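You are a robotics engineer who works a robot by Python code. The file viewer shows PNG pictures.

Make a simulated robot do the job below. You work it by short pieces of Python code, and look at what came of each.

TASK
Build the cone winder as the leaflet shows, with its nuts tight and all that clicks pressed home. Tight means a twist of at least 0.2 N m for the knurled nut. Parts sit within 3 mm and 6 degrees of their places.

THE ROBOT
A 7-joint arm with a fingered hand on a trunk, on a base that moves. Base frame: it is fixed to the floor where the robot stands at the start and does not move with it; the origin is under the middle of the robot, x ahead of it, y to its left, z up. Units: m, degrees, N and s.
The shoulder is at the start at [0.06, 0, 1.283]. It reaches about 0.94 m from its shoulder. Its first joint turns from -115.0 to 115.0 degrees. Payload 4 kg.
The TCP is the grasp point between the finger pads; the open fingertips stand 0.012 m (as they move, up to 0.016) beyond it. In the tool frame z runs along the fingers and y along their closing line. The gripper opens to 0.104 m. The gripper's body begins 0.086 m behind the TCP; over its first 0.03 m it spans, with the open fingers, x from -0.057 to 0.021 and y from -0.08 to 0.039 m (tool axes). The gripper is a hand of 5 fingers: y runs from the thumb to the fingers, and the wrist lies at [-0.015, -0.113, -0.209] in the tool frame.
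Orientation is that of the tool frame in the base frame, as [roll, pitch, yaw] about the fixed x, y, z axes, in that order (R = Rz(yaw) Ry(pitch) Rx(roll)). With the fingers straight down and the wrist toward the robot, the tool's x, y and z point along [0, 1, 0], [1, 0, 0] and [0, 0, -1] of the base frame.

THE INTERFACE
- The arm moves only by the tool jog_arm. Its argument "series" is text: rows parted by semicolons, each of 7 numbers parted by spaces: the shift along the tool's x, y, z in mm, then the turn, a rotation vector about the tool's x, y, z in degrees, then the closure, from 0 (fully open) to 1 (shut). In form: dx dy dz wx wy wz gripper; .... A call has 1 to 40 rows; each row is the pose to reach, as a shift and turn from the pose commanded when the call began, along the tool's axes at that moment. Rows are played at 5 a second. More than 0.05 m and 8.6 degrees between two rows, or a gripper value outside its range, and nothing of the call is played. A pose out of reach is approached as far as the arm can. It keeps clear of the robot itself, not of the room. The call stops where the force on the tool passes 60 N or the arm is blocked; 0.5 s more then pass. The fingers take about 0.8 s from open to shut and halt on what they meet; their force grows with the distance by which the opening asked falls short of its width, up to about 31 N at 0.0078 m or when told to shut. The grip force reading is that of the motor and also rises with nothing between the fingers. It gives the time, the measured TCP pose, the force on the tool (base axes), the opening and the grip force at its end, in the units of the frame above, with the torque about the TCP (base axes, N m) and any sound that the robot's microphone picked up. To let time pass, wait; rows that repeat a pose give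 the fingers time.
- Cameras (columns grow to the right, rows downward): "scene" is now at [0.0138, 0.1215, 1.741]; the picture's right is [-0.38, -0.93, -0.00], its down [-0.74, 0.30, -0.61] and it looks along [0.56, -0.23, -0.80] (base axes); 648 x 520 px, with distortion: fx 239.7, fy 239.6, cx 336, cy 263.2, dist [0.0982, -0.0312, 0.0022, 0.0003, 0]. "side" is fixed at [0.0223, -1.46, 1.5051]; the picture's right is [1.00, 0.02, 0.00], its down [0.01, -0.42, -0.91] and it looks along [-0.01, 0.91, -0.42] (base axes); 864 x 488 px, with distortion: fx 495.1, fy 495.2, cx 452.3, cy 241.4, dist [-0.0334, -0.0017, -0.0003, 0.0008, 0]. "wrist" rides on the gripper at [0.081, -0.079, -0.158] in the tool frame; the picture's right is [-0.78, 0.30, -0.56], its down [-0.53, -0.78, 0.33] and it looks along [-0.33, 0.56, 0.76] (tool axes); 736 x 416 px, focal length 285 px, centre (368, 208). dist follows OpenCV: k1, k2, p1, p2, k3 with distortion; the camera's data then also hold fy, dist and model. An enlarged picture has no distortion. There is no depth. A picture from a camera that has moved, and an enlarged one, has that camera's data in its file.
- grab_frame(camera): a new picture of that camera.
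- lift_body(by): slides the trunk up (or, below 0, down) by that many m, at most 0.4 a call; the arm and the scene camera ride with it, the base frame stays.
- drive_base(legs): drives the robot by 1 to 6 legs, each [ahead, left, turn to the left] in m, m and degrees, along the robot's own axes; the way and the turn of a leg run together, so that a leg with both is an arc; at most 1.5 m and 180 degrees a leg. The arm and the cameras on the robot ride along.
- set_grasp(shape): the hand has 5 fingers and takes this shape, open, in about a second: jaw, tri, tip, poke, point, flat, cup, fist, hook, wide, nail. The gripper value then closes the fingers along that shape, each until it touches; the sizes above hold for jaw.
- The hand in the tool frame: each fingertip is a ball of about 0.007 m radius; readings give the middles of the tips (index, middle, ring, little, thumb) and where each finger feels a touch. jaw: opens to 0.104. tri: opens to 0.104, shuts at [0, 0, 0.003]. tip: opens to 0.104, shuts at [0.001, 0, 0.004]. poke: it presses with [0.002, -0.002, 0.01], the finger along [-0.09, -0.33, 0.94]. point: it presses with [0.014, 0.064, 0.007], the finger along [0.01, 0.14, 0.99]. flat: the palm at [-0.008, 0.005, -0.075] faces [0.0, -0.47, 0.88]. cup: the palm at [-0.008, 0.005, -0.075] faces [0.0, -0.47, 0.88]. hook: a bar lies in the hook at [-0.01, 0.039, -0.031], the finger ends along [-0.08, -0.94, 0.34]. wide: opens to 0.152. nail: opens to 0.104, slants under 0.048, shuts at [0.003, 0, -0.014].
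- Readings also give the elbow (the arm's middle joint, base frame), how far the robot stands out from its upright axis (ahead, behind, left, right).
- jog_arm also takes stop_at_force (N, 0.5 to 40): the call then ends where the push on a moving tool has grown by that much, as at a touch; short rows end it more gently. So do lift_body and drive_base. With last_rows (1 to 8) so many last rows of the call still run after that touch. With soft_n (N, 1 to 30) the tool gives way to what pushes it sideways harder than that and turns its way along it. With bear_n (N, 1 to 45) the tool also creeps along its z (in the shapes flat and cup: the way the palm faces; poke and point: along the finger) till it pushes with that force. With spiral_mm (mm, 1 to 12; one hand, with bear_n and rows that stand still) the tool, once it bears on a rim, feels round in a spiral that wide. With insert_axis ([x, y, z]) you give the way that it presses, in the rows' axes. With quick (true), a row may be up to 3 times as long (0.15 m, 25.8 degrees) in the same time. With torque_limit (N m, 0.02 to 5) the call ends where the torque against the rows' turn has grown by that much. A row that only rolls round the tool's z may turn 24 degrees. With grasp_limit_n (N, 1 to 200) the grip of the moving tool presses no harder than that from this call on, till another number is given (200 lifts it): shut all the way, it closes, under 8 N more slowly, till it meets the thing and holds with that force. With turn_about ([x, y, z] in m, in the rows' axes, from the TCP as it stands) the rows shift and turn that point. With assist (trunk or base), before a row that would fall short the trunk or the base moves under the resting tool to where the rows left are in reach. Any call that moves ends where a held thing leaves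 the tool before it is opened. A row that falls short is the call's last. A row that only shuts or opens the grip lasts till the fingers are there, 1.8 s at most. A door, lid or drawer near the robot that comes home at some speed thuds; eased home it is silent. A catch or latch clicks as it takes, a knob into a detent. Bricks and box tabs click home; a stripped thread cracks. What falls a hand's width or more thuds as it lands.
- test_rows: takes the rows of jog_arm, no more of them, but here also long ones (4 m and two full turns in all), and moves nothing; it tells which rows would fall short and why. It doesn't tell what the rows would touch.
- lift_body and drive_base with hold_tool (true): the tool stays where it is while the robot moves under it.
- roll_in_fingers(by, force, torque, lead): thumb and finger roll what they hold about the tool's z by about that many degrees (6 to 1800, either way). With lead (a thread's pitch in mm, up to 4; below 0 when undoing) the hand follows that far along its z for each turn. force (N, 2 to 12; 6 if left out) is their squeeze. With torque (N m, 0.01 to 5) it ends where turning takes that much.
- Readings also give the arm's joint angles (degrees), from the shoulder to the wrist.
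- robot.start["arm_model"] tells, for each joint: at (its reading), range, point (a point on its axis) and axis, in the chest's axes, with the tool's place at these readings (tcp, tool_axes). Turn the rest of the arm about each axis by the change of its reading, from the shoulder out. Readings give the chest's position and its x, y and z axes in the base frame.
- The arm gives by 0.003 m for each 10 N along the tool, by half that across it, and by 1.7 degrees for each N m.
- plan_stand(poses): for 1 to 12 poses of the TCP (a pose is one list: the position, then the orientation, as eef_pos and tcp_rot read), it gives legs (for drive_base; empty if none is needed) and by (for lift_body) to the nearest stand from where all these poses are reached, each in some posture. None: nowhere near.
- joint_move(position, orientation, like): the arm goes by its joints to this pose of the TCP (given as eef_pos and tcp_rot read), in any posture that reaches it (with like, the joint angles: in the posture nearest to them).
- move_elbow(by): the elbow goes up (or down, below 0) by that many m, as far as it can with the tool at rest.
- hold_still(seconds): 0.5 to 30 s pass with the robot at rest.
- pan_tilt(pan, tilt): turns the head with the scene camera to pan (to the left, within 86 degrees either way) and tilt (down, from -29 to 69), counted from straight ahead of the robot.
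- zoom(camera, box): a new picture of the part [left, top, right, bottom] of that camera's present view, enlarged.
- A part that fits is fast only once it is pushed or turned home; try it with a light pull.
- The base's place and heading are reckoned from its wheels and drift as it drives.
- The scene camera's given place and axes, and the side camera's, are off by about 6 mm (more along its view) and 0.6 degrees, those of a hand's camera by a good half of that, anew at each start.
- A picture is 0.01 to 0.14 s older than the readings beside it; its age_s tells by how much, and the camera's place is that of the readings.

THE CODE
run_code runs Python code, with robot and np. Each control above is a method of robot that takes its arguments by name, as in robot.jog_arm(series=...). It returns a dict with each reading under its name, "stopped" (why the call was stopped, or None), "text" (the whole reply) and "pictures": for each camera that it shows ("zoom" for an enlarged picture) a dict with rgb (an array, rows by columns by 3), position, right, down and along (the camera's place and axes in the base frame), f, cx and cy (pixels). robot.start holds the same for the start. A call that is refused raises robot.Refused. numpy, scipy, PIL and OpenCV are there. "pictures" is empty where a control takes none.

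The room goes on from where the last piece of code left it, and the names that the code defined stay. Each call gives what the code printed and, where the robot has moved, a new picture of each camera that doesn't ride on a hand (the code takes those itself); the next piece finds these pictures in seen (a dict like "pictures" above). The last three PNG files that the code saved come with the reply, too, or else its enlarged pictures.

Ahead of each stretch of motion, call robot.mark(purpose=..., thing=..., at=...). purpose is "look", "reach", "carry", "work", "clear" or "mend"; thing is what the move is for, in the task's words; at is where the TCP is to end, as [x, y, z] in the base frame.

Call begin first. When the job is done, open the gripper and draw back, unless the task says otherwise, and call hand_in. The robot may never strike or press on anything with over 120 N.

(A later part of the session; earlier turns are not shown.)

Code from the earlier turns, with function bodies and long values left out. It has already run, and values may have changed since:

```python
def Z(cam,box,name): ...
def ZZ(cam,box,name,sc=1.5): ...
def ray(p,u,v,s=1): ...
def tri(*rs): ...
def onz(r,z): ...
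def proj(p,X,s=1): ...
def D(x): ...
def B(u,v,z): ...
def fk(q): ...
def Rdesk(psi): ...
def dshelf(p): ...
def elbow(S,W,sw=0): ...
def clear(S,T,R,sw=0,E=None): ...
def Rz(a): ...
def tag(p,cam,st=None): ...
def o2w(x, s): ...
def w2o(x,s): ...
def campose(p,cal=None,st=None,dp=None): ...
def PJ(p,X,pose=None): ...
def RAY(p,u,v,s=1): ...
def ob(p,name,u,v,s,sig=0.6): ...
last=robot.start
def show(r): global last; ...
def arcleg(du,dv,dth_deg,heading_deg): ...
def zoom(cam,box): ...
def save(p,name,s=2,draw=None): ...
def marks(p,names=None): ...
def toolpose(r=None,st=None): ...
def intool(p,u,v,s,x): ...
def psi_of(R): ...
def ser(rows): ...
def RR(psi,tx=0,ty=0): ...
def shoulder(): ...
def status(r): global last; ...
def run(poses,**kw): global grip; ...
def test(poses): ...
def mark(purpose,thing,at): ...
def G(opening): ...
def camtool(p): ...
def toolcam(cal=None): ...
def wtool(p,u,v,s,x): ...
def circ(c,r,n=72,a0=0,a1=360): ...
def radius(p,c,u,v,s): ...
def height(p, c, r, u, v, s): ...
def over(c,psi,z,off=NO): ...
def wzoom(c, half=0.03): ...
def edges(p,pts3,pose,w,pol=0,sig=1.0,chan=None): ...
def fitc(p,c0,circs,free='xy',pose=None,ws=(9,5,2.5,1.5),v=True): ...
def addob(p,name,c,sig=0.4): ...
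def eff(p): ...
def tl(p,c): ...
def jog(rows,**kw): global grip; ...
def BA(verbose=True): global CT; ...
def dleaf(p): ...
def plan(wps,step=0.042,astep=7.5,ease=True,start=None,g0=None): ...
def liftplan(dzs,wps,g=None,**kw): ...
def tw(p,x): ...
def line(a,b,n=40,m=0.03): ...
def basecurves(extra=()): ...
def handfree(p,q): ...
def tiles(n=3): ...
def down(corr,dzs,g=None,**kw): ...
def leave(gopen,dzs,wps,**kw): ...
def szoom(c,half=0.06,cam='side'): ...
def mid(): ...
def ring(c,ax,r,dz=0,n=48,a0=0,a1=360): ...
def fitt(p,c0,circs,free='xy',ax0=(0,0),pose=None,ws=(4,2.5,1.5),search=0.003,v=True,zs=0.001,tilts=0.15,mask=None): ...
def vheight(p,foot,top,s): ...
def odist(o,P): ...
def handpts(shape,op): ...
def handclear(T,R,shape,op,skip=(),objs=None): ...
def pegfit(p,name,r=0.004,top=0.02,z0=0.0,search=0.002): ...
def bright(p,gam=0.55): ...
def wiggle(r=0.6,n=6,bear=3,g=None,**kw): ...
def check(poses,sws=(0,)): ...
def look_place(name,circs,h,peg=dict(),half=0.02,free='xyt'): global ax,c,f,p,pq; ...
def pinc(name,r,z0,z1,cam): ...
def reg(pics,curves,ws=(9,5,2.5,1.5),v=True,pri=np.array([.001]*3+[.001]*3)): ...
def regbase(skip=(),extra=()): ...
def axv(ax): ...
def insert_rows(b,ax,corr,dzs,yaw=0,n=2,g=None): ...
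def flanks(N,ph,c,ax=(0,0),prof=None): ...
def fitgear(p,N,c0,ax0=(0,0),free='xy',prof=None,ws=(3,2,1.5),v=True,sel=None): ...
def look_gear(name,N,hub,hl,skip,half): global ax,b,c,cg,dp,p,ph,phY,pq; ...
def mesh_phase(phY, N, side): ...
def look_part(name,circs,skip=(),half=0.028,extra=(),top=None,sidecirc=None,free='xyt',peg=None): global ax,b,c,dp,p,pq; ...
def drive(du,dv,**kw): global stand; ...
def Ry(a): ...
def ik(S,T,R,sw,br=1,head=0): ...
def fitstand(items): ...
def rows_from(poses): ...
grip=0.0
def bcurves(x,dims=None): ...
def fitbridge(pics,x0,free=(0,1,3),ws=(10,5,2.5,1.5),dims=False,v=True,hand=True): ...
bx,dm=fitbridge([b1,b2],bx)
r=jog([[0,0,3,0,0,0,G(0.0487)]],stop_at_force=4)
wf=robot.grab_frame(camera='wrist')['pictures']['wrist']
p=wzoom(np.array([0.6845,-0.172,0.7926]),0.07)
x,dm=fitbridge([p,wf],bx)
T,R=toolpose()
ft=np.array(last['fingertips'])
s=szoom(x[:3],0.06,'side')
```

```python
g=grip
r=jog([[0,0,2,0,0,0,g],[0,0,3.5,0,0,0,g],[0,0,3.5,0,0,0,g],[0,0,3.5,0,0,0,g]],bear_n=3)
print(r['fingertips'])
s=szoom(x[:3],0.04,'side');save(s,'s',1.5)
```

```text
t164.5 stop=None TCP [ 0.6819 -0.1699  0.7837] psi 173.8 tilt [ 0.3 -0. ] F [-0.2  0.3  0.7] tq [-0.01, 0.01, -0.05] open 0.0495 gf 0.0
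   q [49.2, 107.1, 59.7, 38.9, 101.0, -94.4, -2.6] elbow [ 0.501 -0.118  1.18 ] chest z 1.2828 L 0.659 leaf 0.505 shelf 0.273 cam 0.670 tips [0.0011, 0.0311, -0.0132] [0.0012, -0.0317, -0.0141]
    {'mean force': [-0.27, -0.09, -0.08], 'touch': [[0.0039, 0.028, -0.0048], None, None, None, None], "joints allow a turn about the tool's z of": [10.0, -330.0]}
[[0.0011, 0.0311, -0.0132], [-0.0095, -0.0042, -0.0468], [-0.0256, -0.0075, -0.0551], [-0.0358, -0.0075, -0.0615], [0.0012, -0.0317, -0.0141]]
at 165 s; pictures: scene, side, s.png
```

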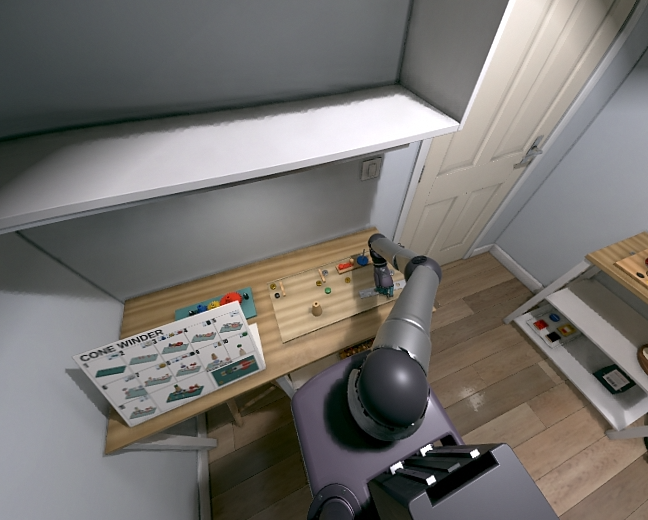

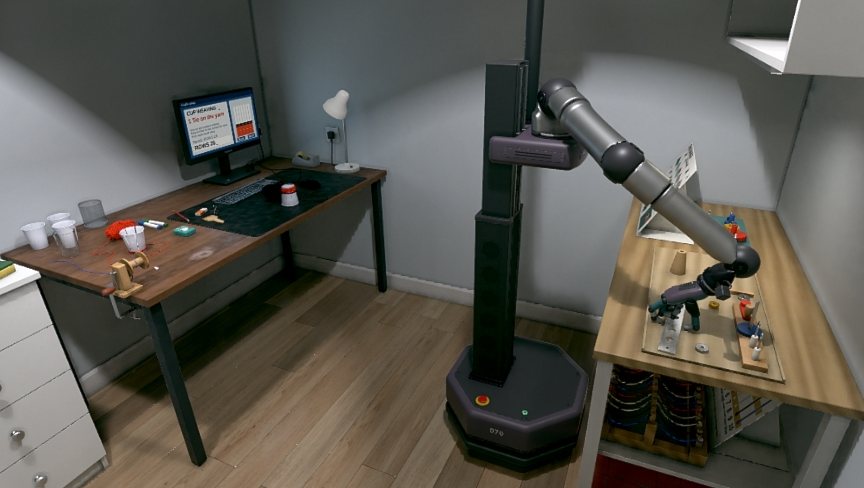

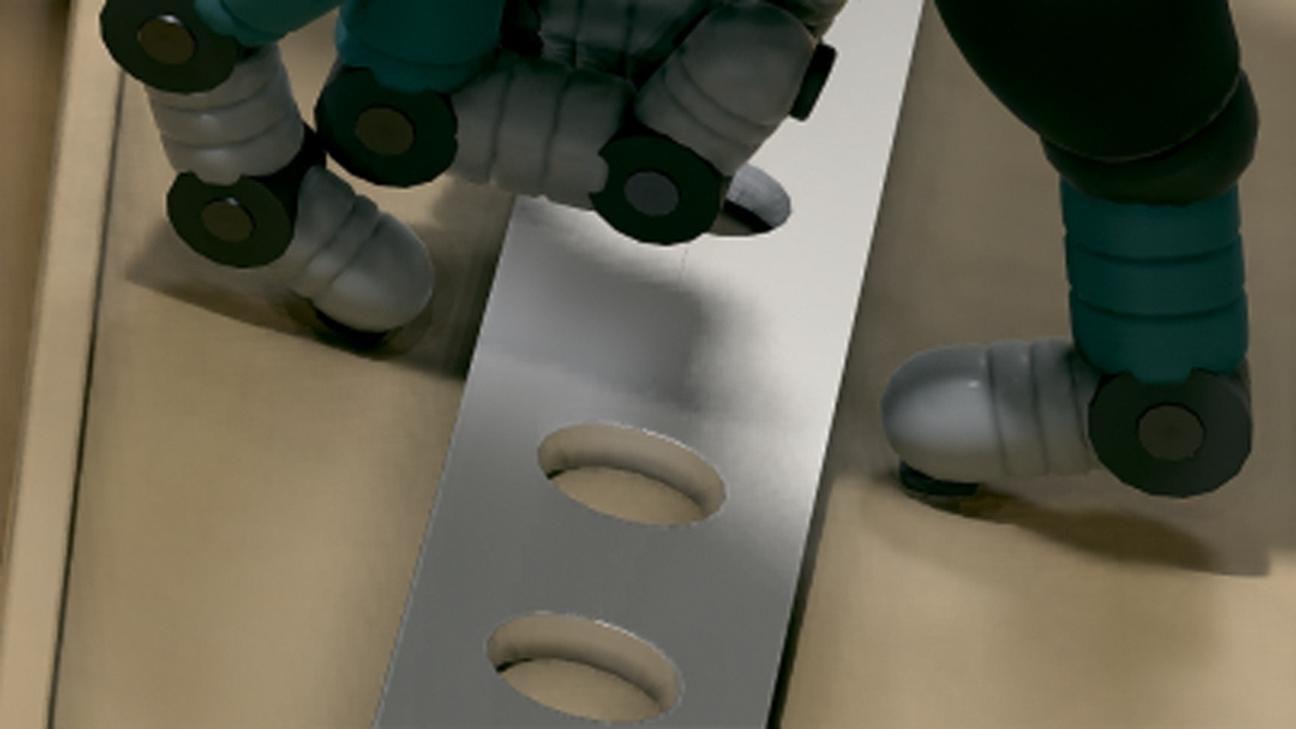

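```python
g=grip
r=jog([[0,0,0.7,0,0,0,g],[0,0,1,0,0,0,g],[0,0,1,0,0,0,g],[0,0,1,0,0,0,1],[0,0,1,0,0,0,1]],bear_n=3,grasp_limit_n=10)
print(r['fingertips'])
s=szoom(x[:3],0.04,'side');save(s,'s',1.5)
p=wzoom(np.array([0.6845,-0.172,0.7926]),0.07);wf=robot.grab_frame(camera='wrist')['pictures']['wrist'];tag(wf,'wrist')
x,dm=fitbridge([p,wf],x);print(tl(p,x[:3]));save(p,'w',2,p['draw'])
```

```text
t166.2 stop=None TCP [ 0.684  -0.1694  0.7812] psi 173.8 tilt [ 0.3 -0. ] F [-0.2  0.9  0.2] tq [0.0, -0.02, -0.03] open 0.0343 gf 9.7
   q [48.9, 107.4, 59.7, 38.4, 101.0, -94.3, -2.8] elbow [ 0.501 -0.116  1.179] chest z 1.2828 L 0.661 leaf 0.503 shelf 0.275 cam 0.670 tips [0.0014, 0.0232, -0.014] [0.0019, -0.0259, -0.0153]
    {'mean force': [-0.33, 0.25, 2.32], 'touch': [[0.0016, 0.0181, -0.0136], None, None, None, [0.0009, -0.0196, -0.0104]], "joints allow a turn about the tool's z of": [10.0, -330.0]}
[[0.0014, 0.0232, -0.014], [-0.0095, -0.0036, -0.0479], [-0.0248, -0.0068, -0.0558], [-0.0358, -0.0075, -0.0615], [0.0019, -0.0259, -0.0153]]
bridge [ 0.6869 -0.1723  0.7926] yaw roll pitch [-96.31   0.     0.  ] dims [0.0039 0.0098 0.0188 0.1196] n 272 inl 259
[ 0.0037 -0.0019 -0.0126]
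at 166 s; pictures: scene, side, s.png, w.png
```

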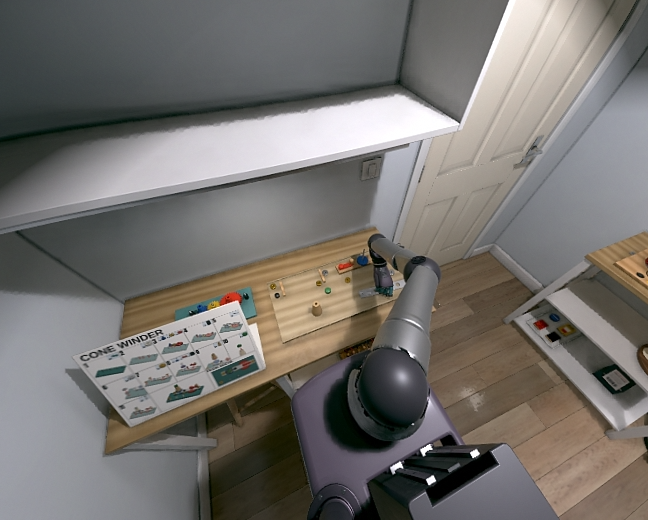

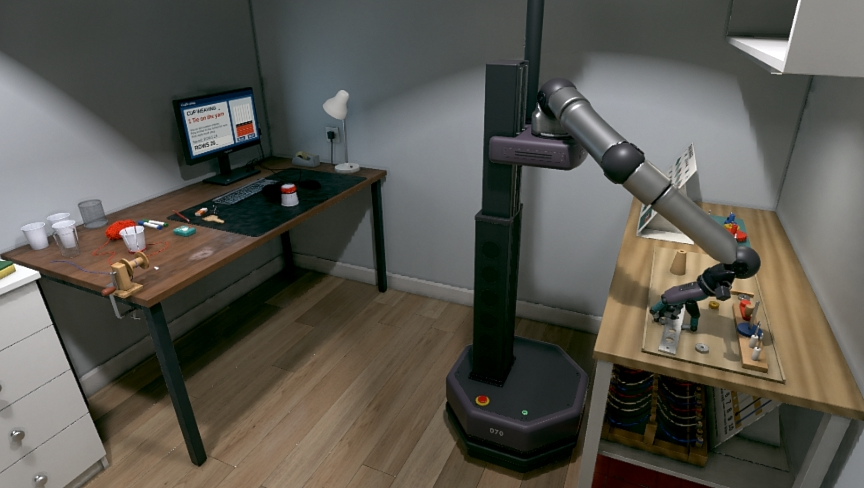

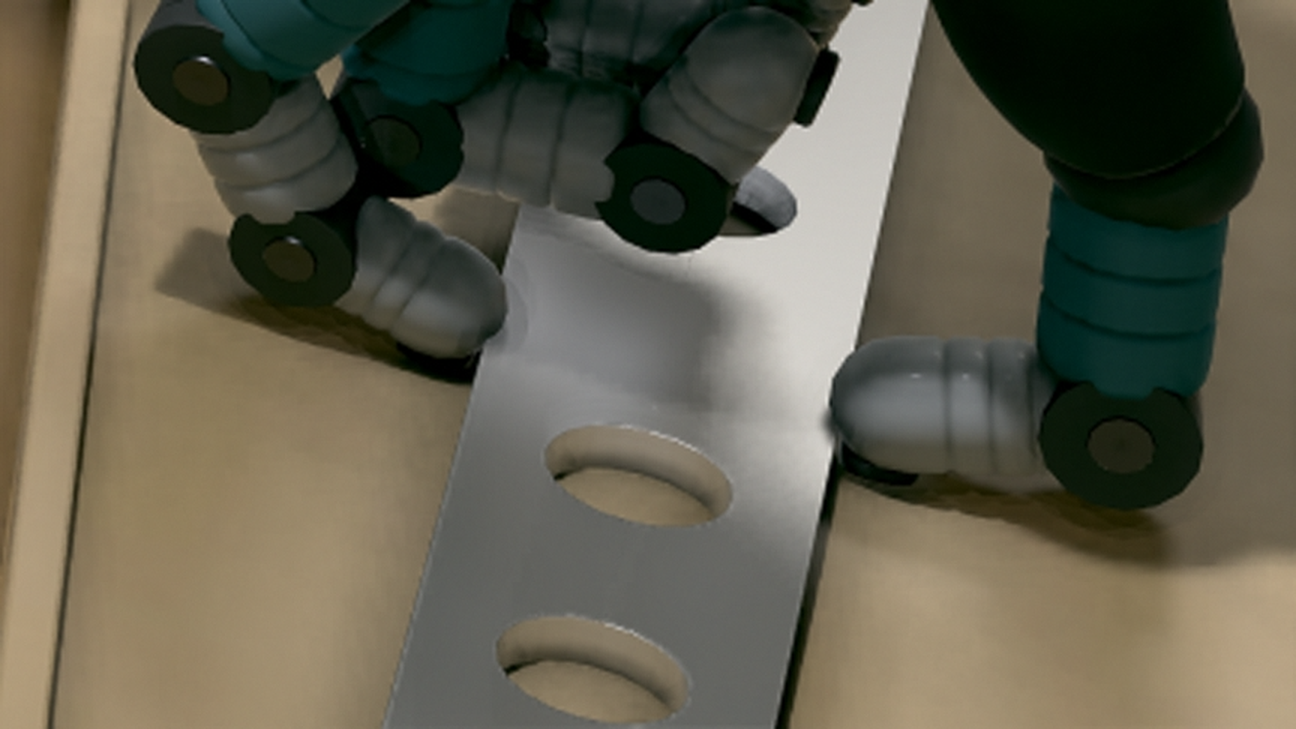

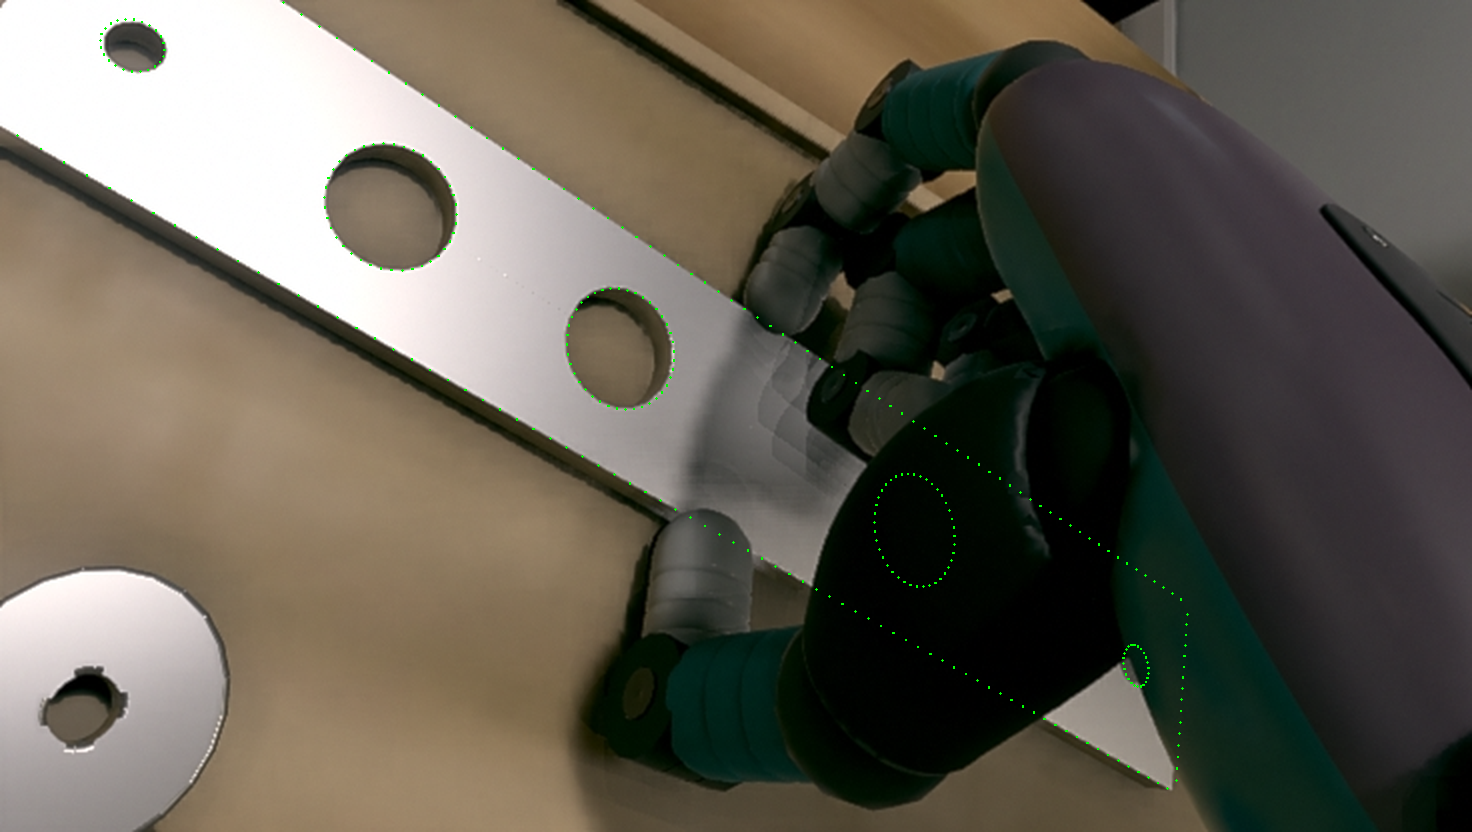

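```python
mark('carry','bridge',(0.8744,0.5156,0.82))
r=down((0,0),[-4,-11,-19,-27,-35])
T,R=toolpose()
x0=x.copy();x0[2]+=0.033
p=wzoom(x0[:3],0.07);wf=robot.grab_frame(camera='wrist')['pictures']['wrist'];tag(wf,'wrist')
s=szoom(x0[:3],0.13,'side')
x,dm=fitbridge([p,wf],x0,free=(0,1,2,3,4,5),ws=(20,10,5,2.5,1.5));print(tl(p,x[:3]));save(p,'w',2,p['draw'])
save(s,'s',1.5,[(PJ(s,cv_),(0,255,0)) for cv_ in bcurves(x,dm)[0]])
```

```text
t167.7 stop=None TCP [ 0.6829 -0.1696  0.816 ] psi 173.8 tilt [ 0.3 -0. ] F [ 0.  -0.1 -1.5] tq [-0.04, 0.01, 0.04] open 0.0314 gf 9.1
   q [51.9, 103.1, 60.2, 45.5, 101.8, -96.2, 0.2] elbow [ 0.493 -0.132  1.204] chest z 1.2828 L 0.646 leaf 0.513 shelf 0.254 cam 0.668 tips [0.002, 0.0222, -0.0133] [0.0013, -0.0245, -0.0157]
    {'touch': [[-0.0023, 0.018, -0.0079], None, None, None, [-0.0011, -0.0193, -0.0075]], "joints allow a turn about the tool's z of": [160.0, -340.0]}
bridge [ 0.6846 -0.1719  0.8205] yaw roll pitch [-93.14   6.95   1.5 ] dims [0.0039 0.0098 0.0188 0.1196] n 186 inl 160
[ 0.0045 -0.0004 -0.0045]
at 168 s; pictures: scene, side, w.png, s.png
```

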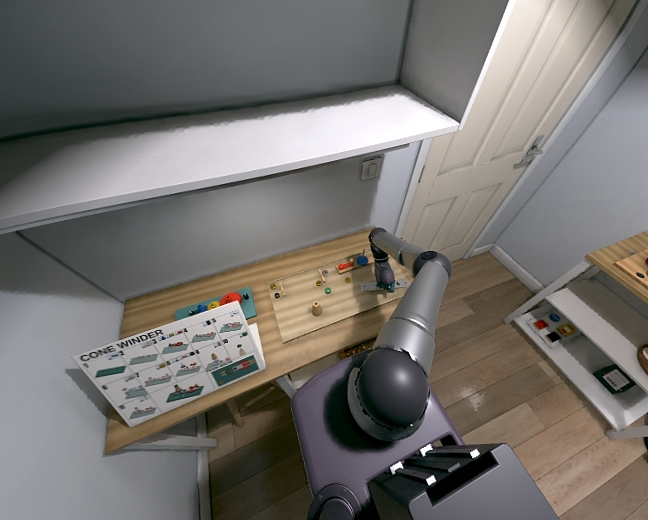

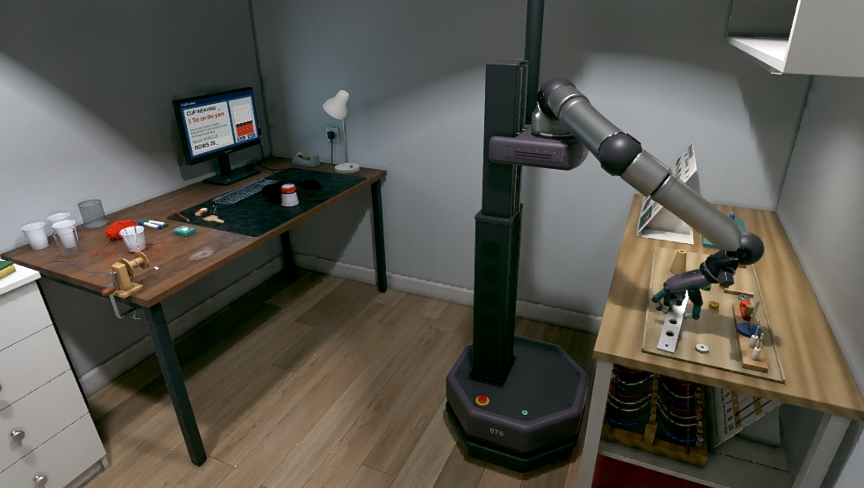

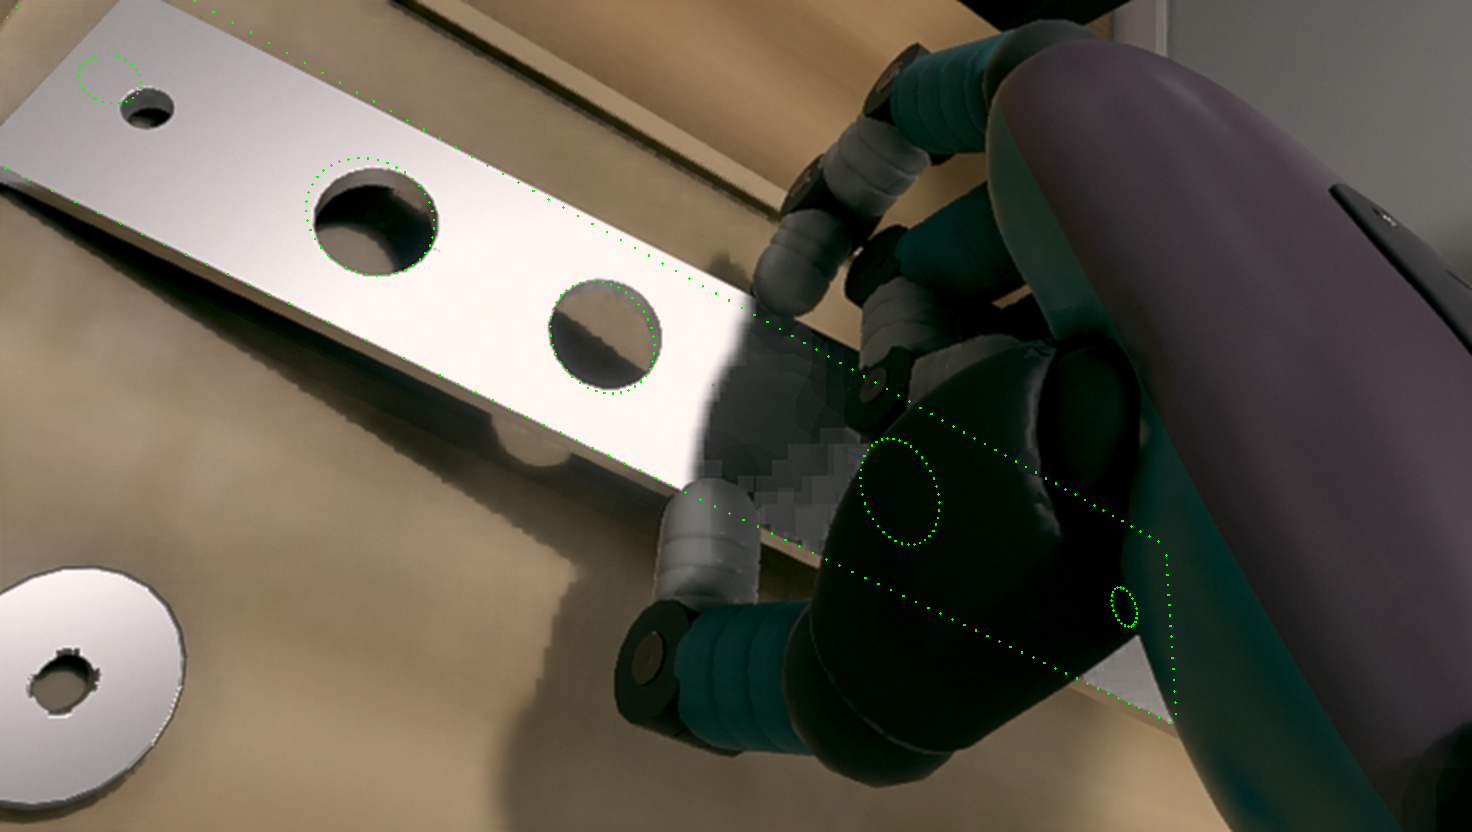

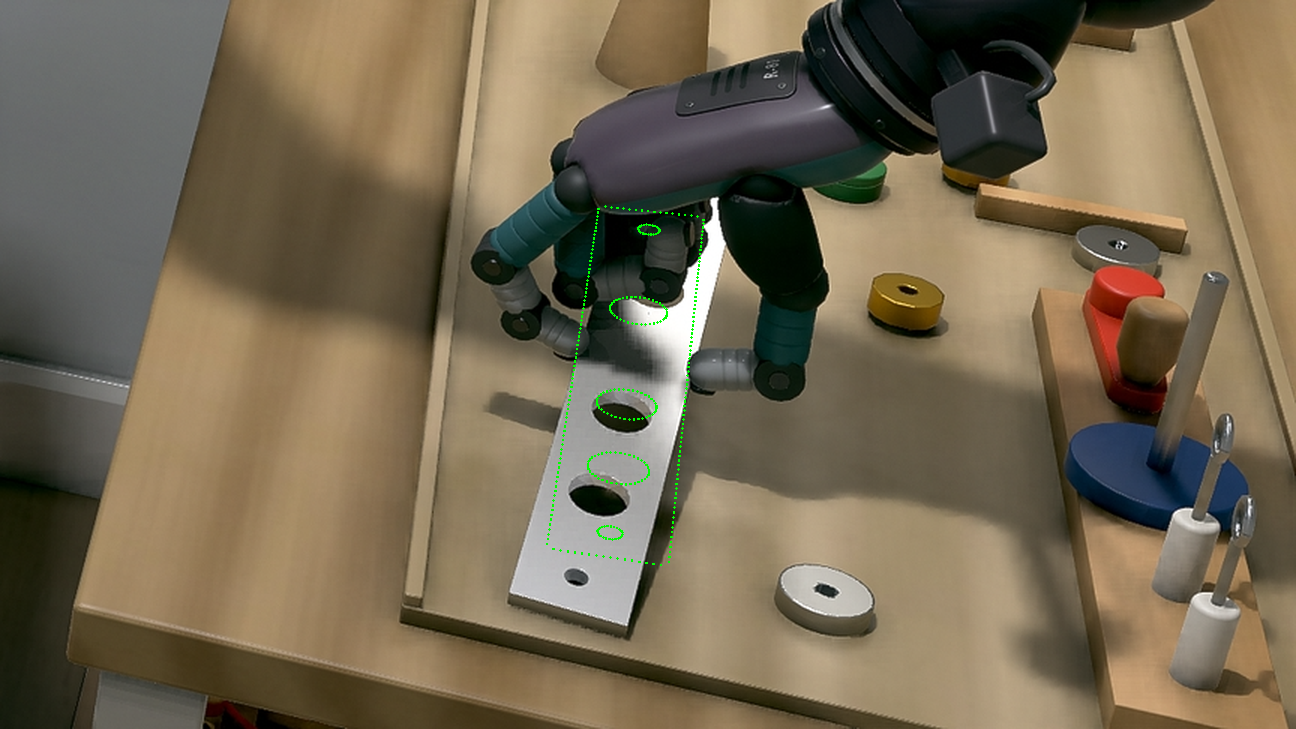

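```python
best=None
for pit in (12,):
    x0=np.array([0.6855,-0.1725,0.8185,np.radians(-96.3),0,np.radians(pit)])
    x,dm=fitbridge([p,wf],x0,free=(0,1,2,3,4,5),ws=(20,10,5,2.5,1.5));print(tl(p,x[:3]))
save(p,'w',2,p['draw'])
s=szoom(x[:3],0.03,'side')
save(s,'s',2,[(PJ(s,cv_),(0,255,0)) for cv_ in bcurves(x,dm)[0]])
s2=szoom(x[:3],0.06,'scene');save(s2,'s2',2)
print(last['fingertips'])
```

```text
bridge [ 0.685  -0.1718  0.8244] yaw roll pitch [-97.61  -0.05  14.99] dims [0.0039 0.0098 0.0188 0.1196] n 312 inl 306
[ 0.0044 -0.0008 -0.0084]
[[0.002, 0.0222, -0.0133], [-0.0087, -0.003, -0.0589], [-0.0249, -0.0045, -0.0652], [-0.0363, -0.0058, -0.0697], [0.0013, -0.0245, -0.0157]]
at 168 s; pictures: w.png, s.png, s2.png
```

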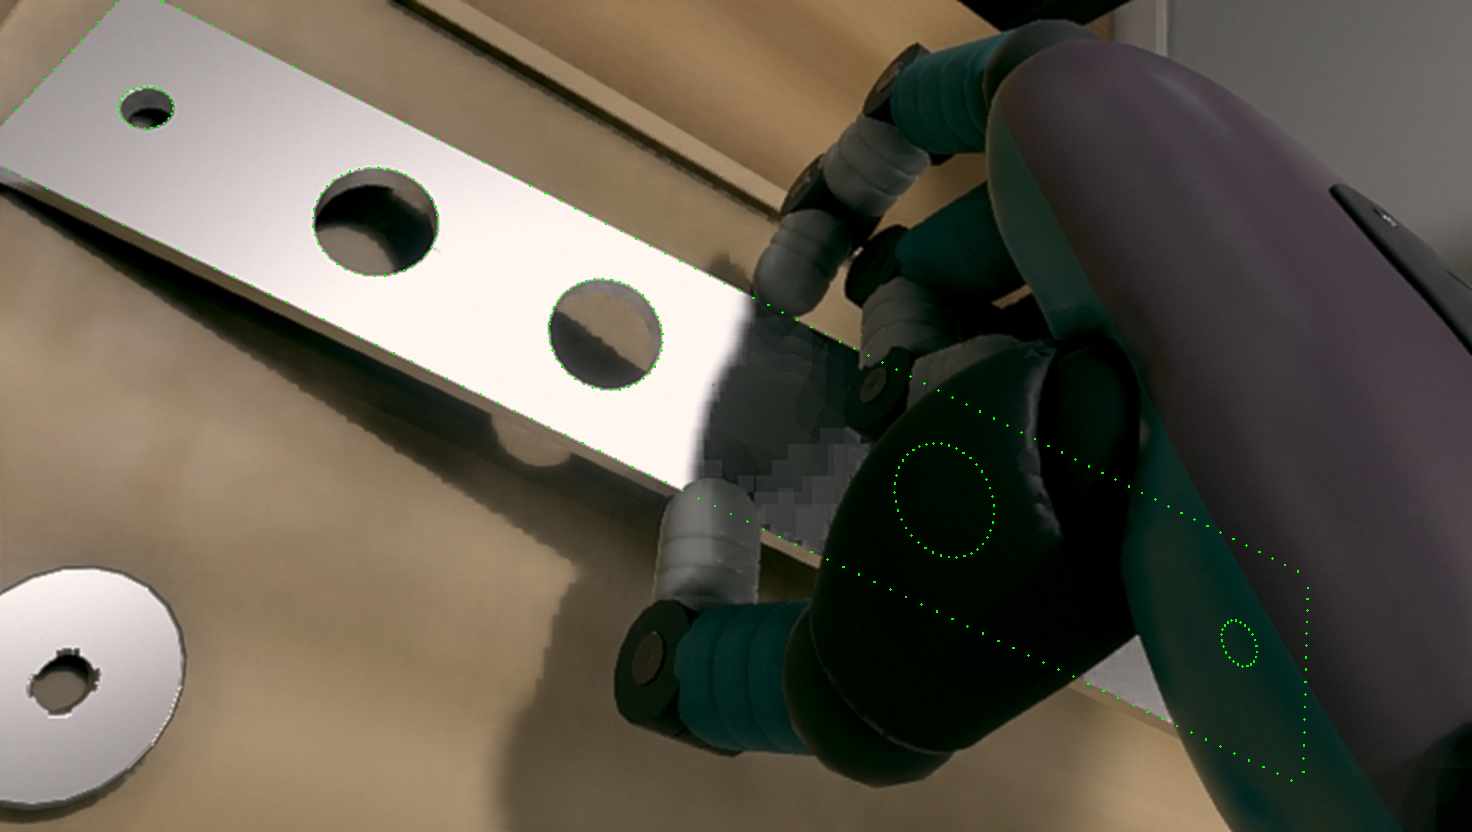

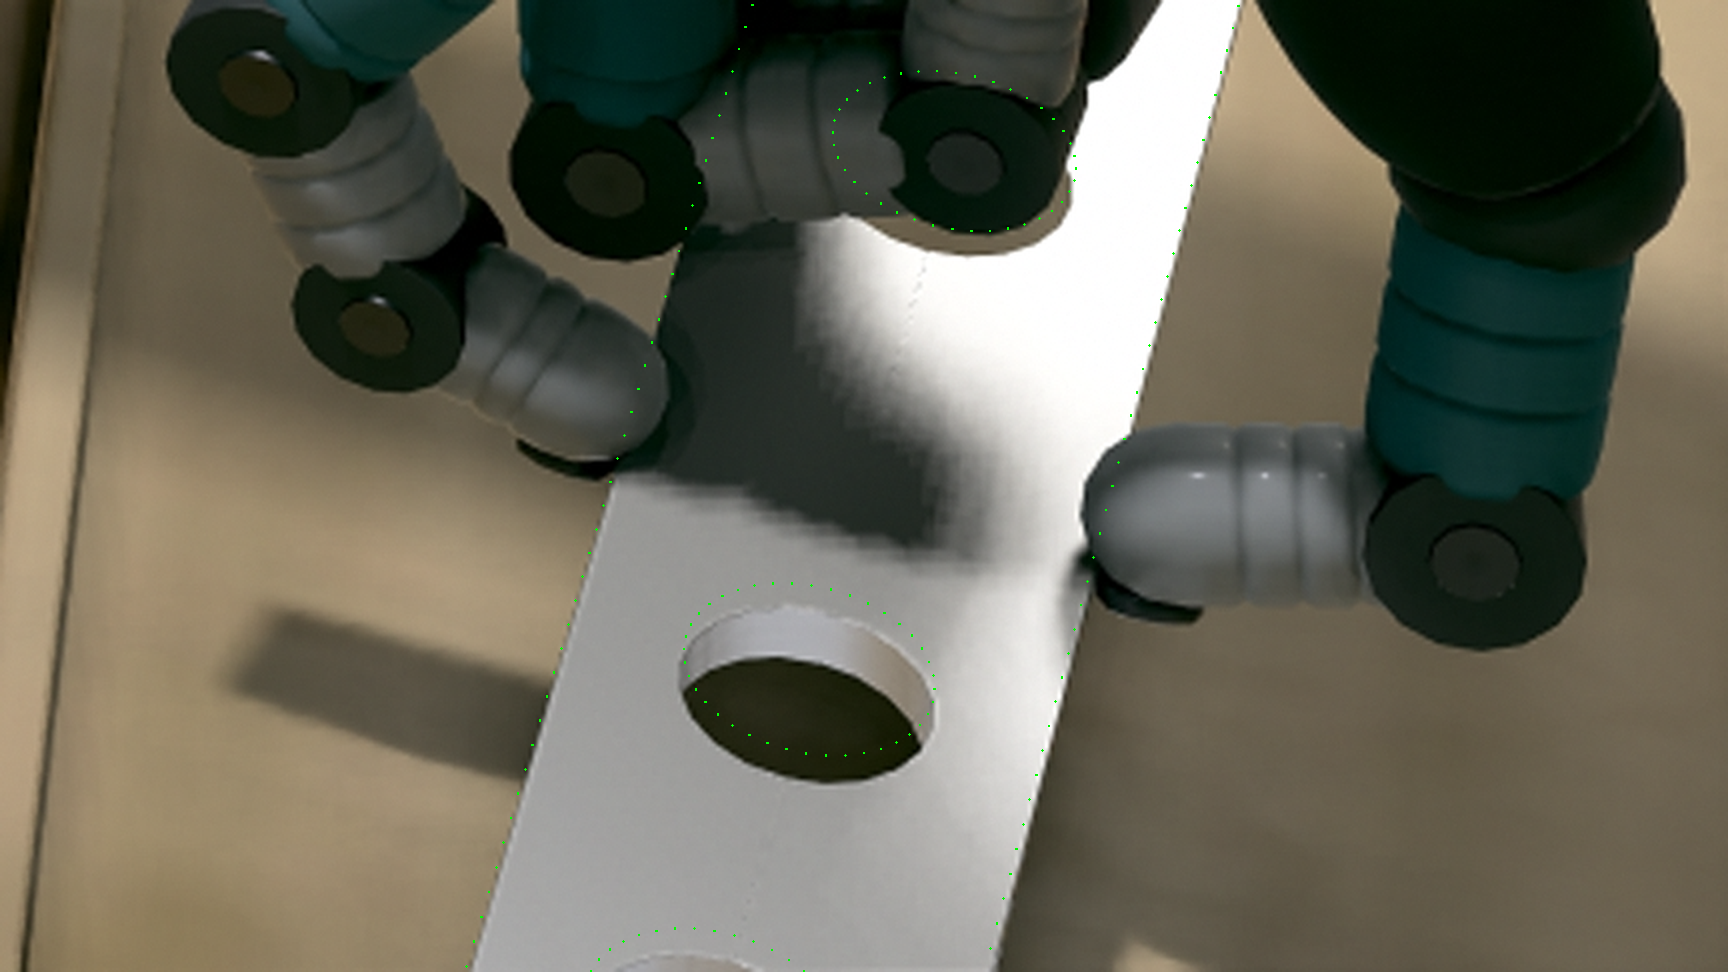

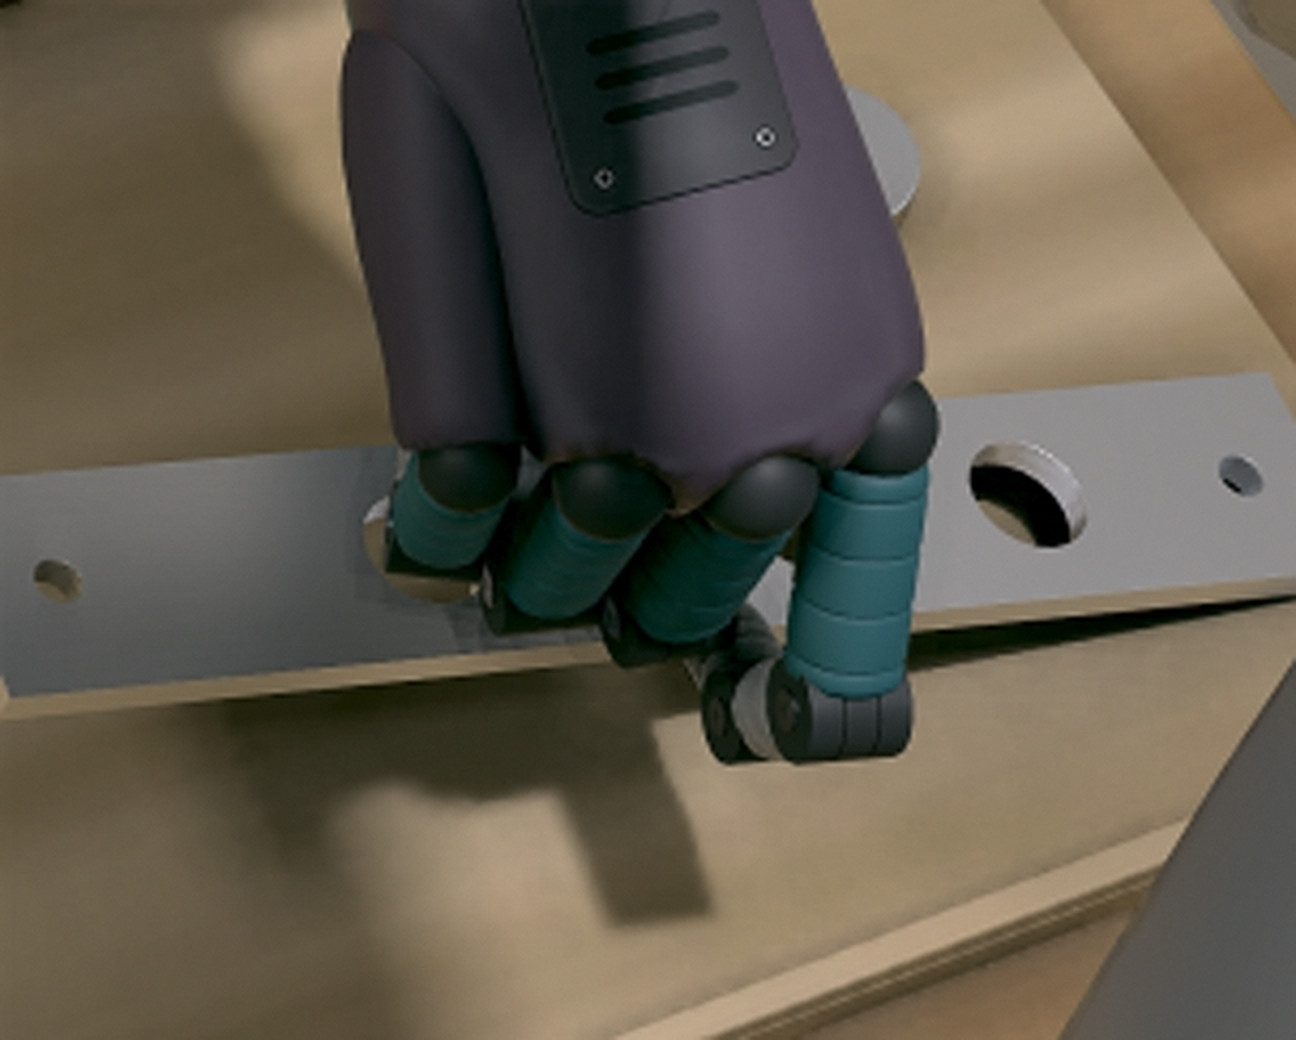

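```python
bx1=x.copy()
wf=robot.grab_frame(camera='wrist')['pictures']['wrist'];tag(wf,'wrist')
def rimlines(ui=0.625,uo=0.620,zr=0.7916,ud=0.51,zd=0.781):
    return [(line([ui,-0.30,zr],[ui,0.0,zr],80),(0,255,0)),(line([uo,-0.30,zr],[uo,0.0,zr],80),(255,0,0)),(line([uo,-0.30,zd],[uo,0.0,zd],80),(255,255,0)),(line([ud,-0.36,zd],[ud,0.0,zd],80),(0,255,255)),(line([uo,-0.30,zd],[0.9,-0.30,zd],80),(255,255,0)),(line([uo,-0.30,0.7876],[0.9,-0.30,0.7876],80),(0,0,255))]
save(wf,'w',2,[(PJ(wf,c_),k) for c_,k in rimlines()])
s=szoom(np.array([0.60,-0.25,0.785]),0.07,'side');save(s,'s',2,[(PJ(s,c_),k) for c_,k in rimlines()])
s2=szoom(np.array([0.60,-0.15,0.785]),0.15,'scene');save(s2,'s2',2,[(PJ(s2,c_),k) for c_,k in rimlines()])
```

```text
at 168 s; pictures: w.png, s.png, s2.png
```

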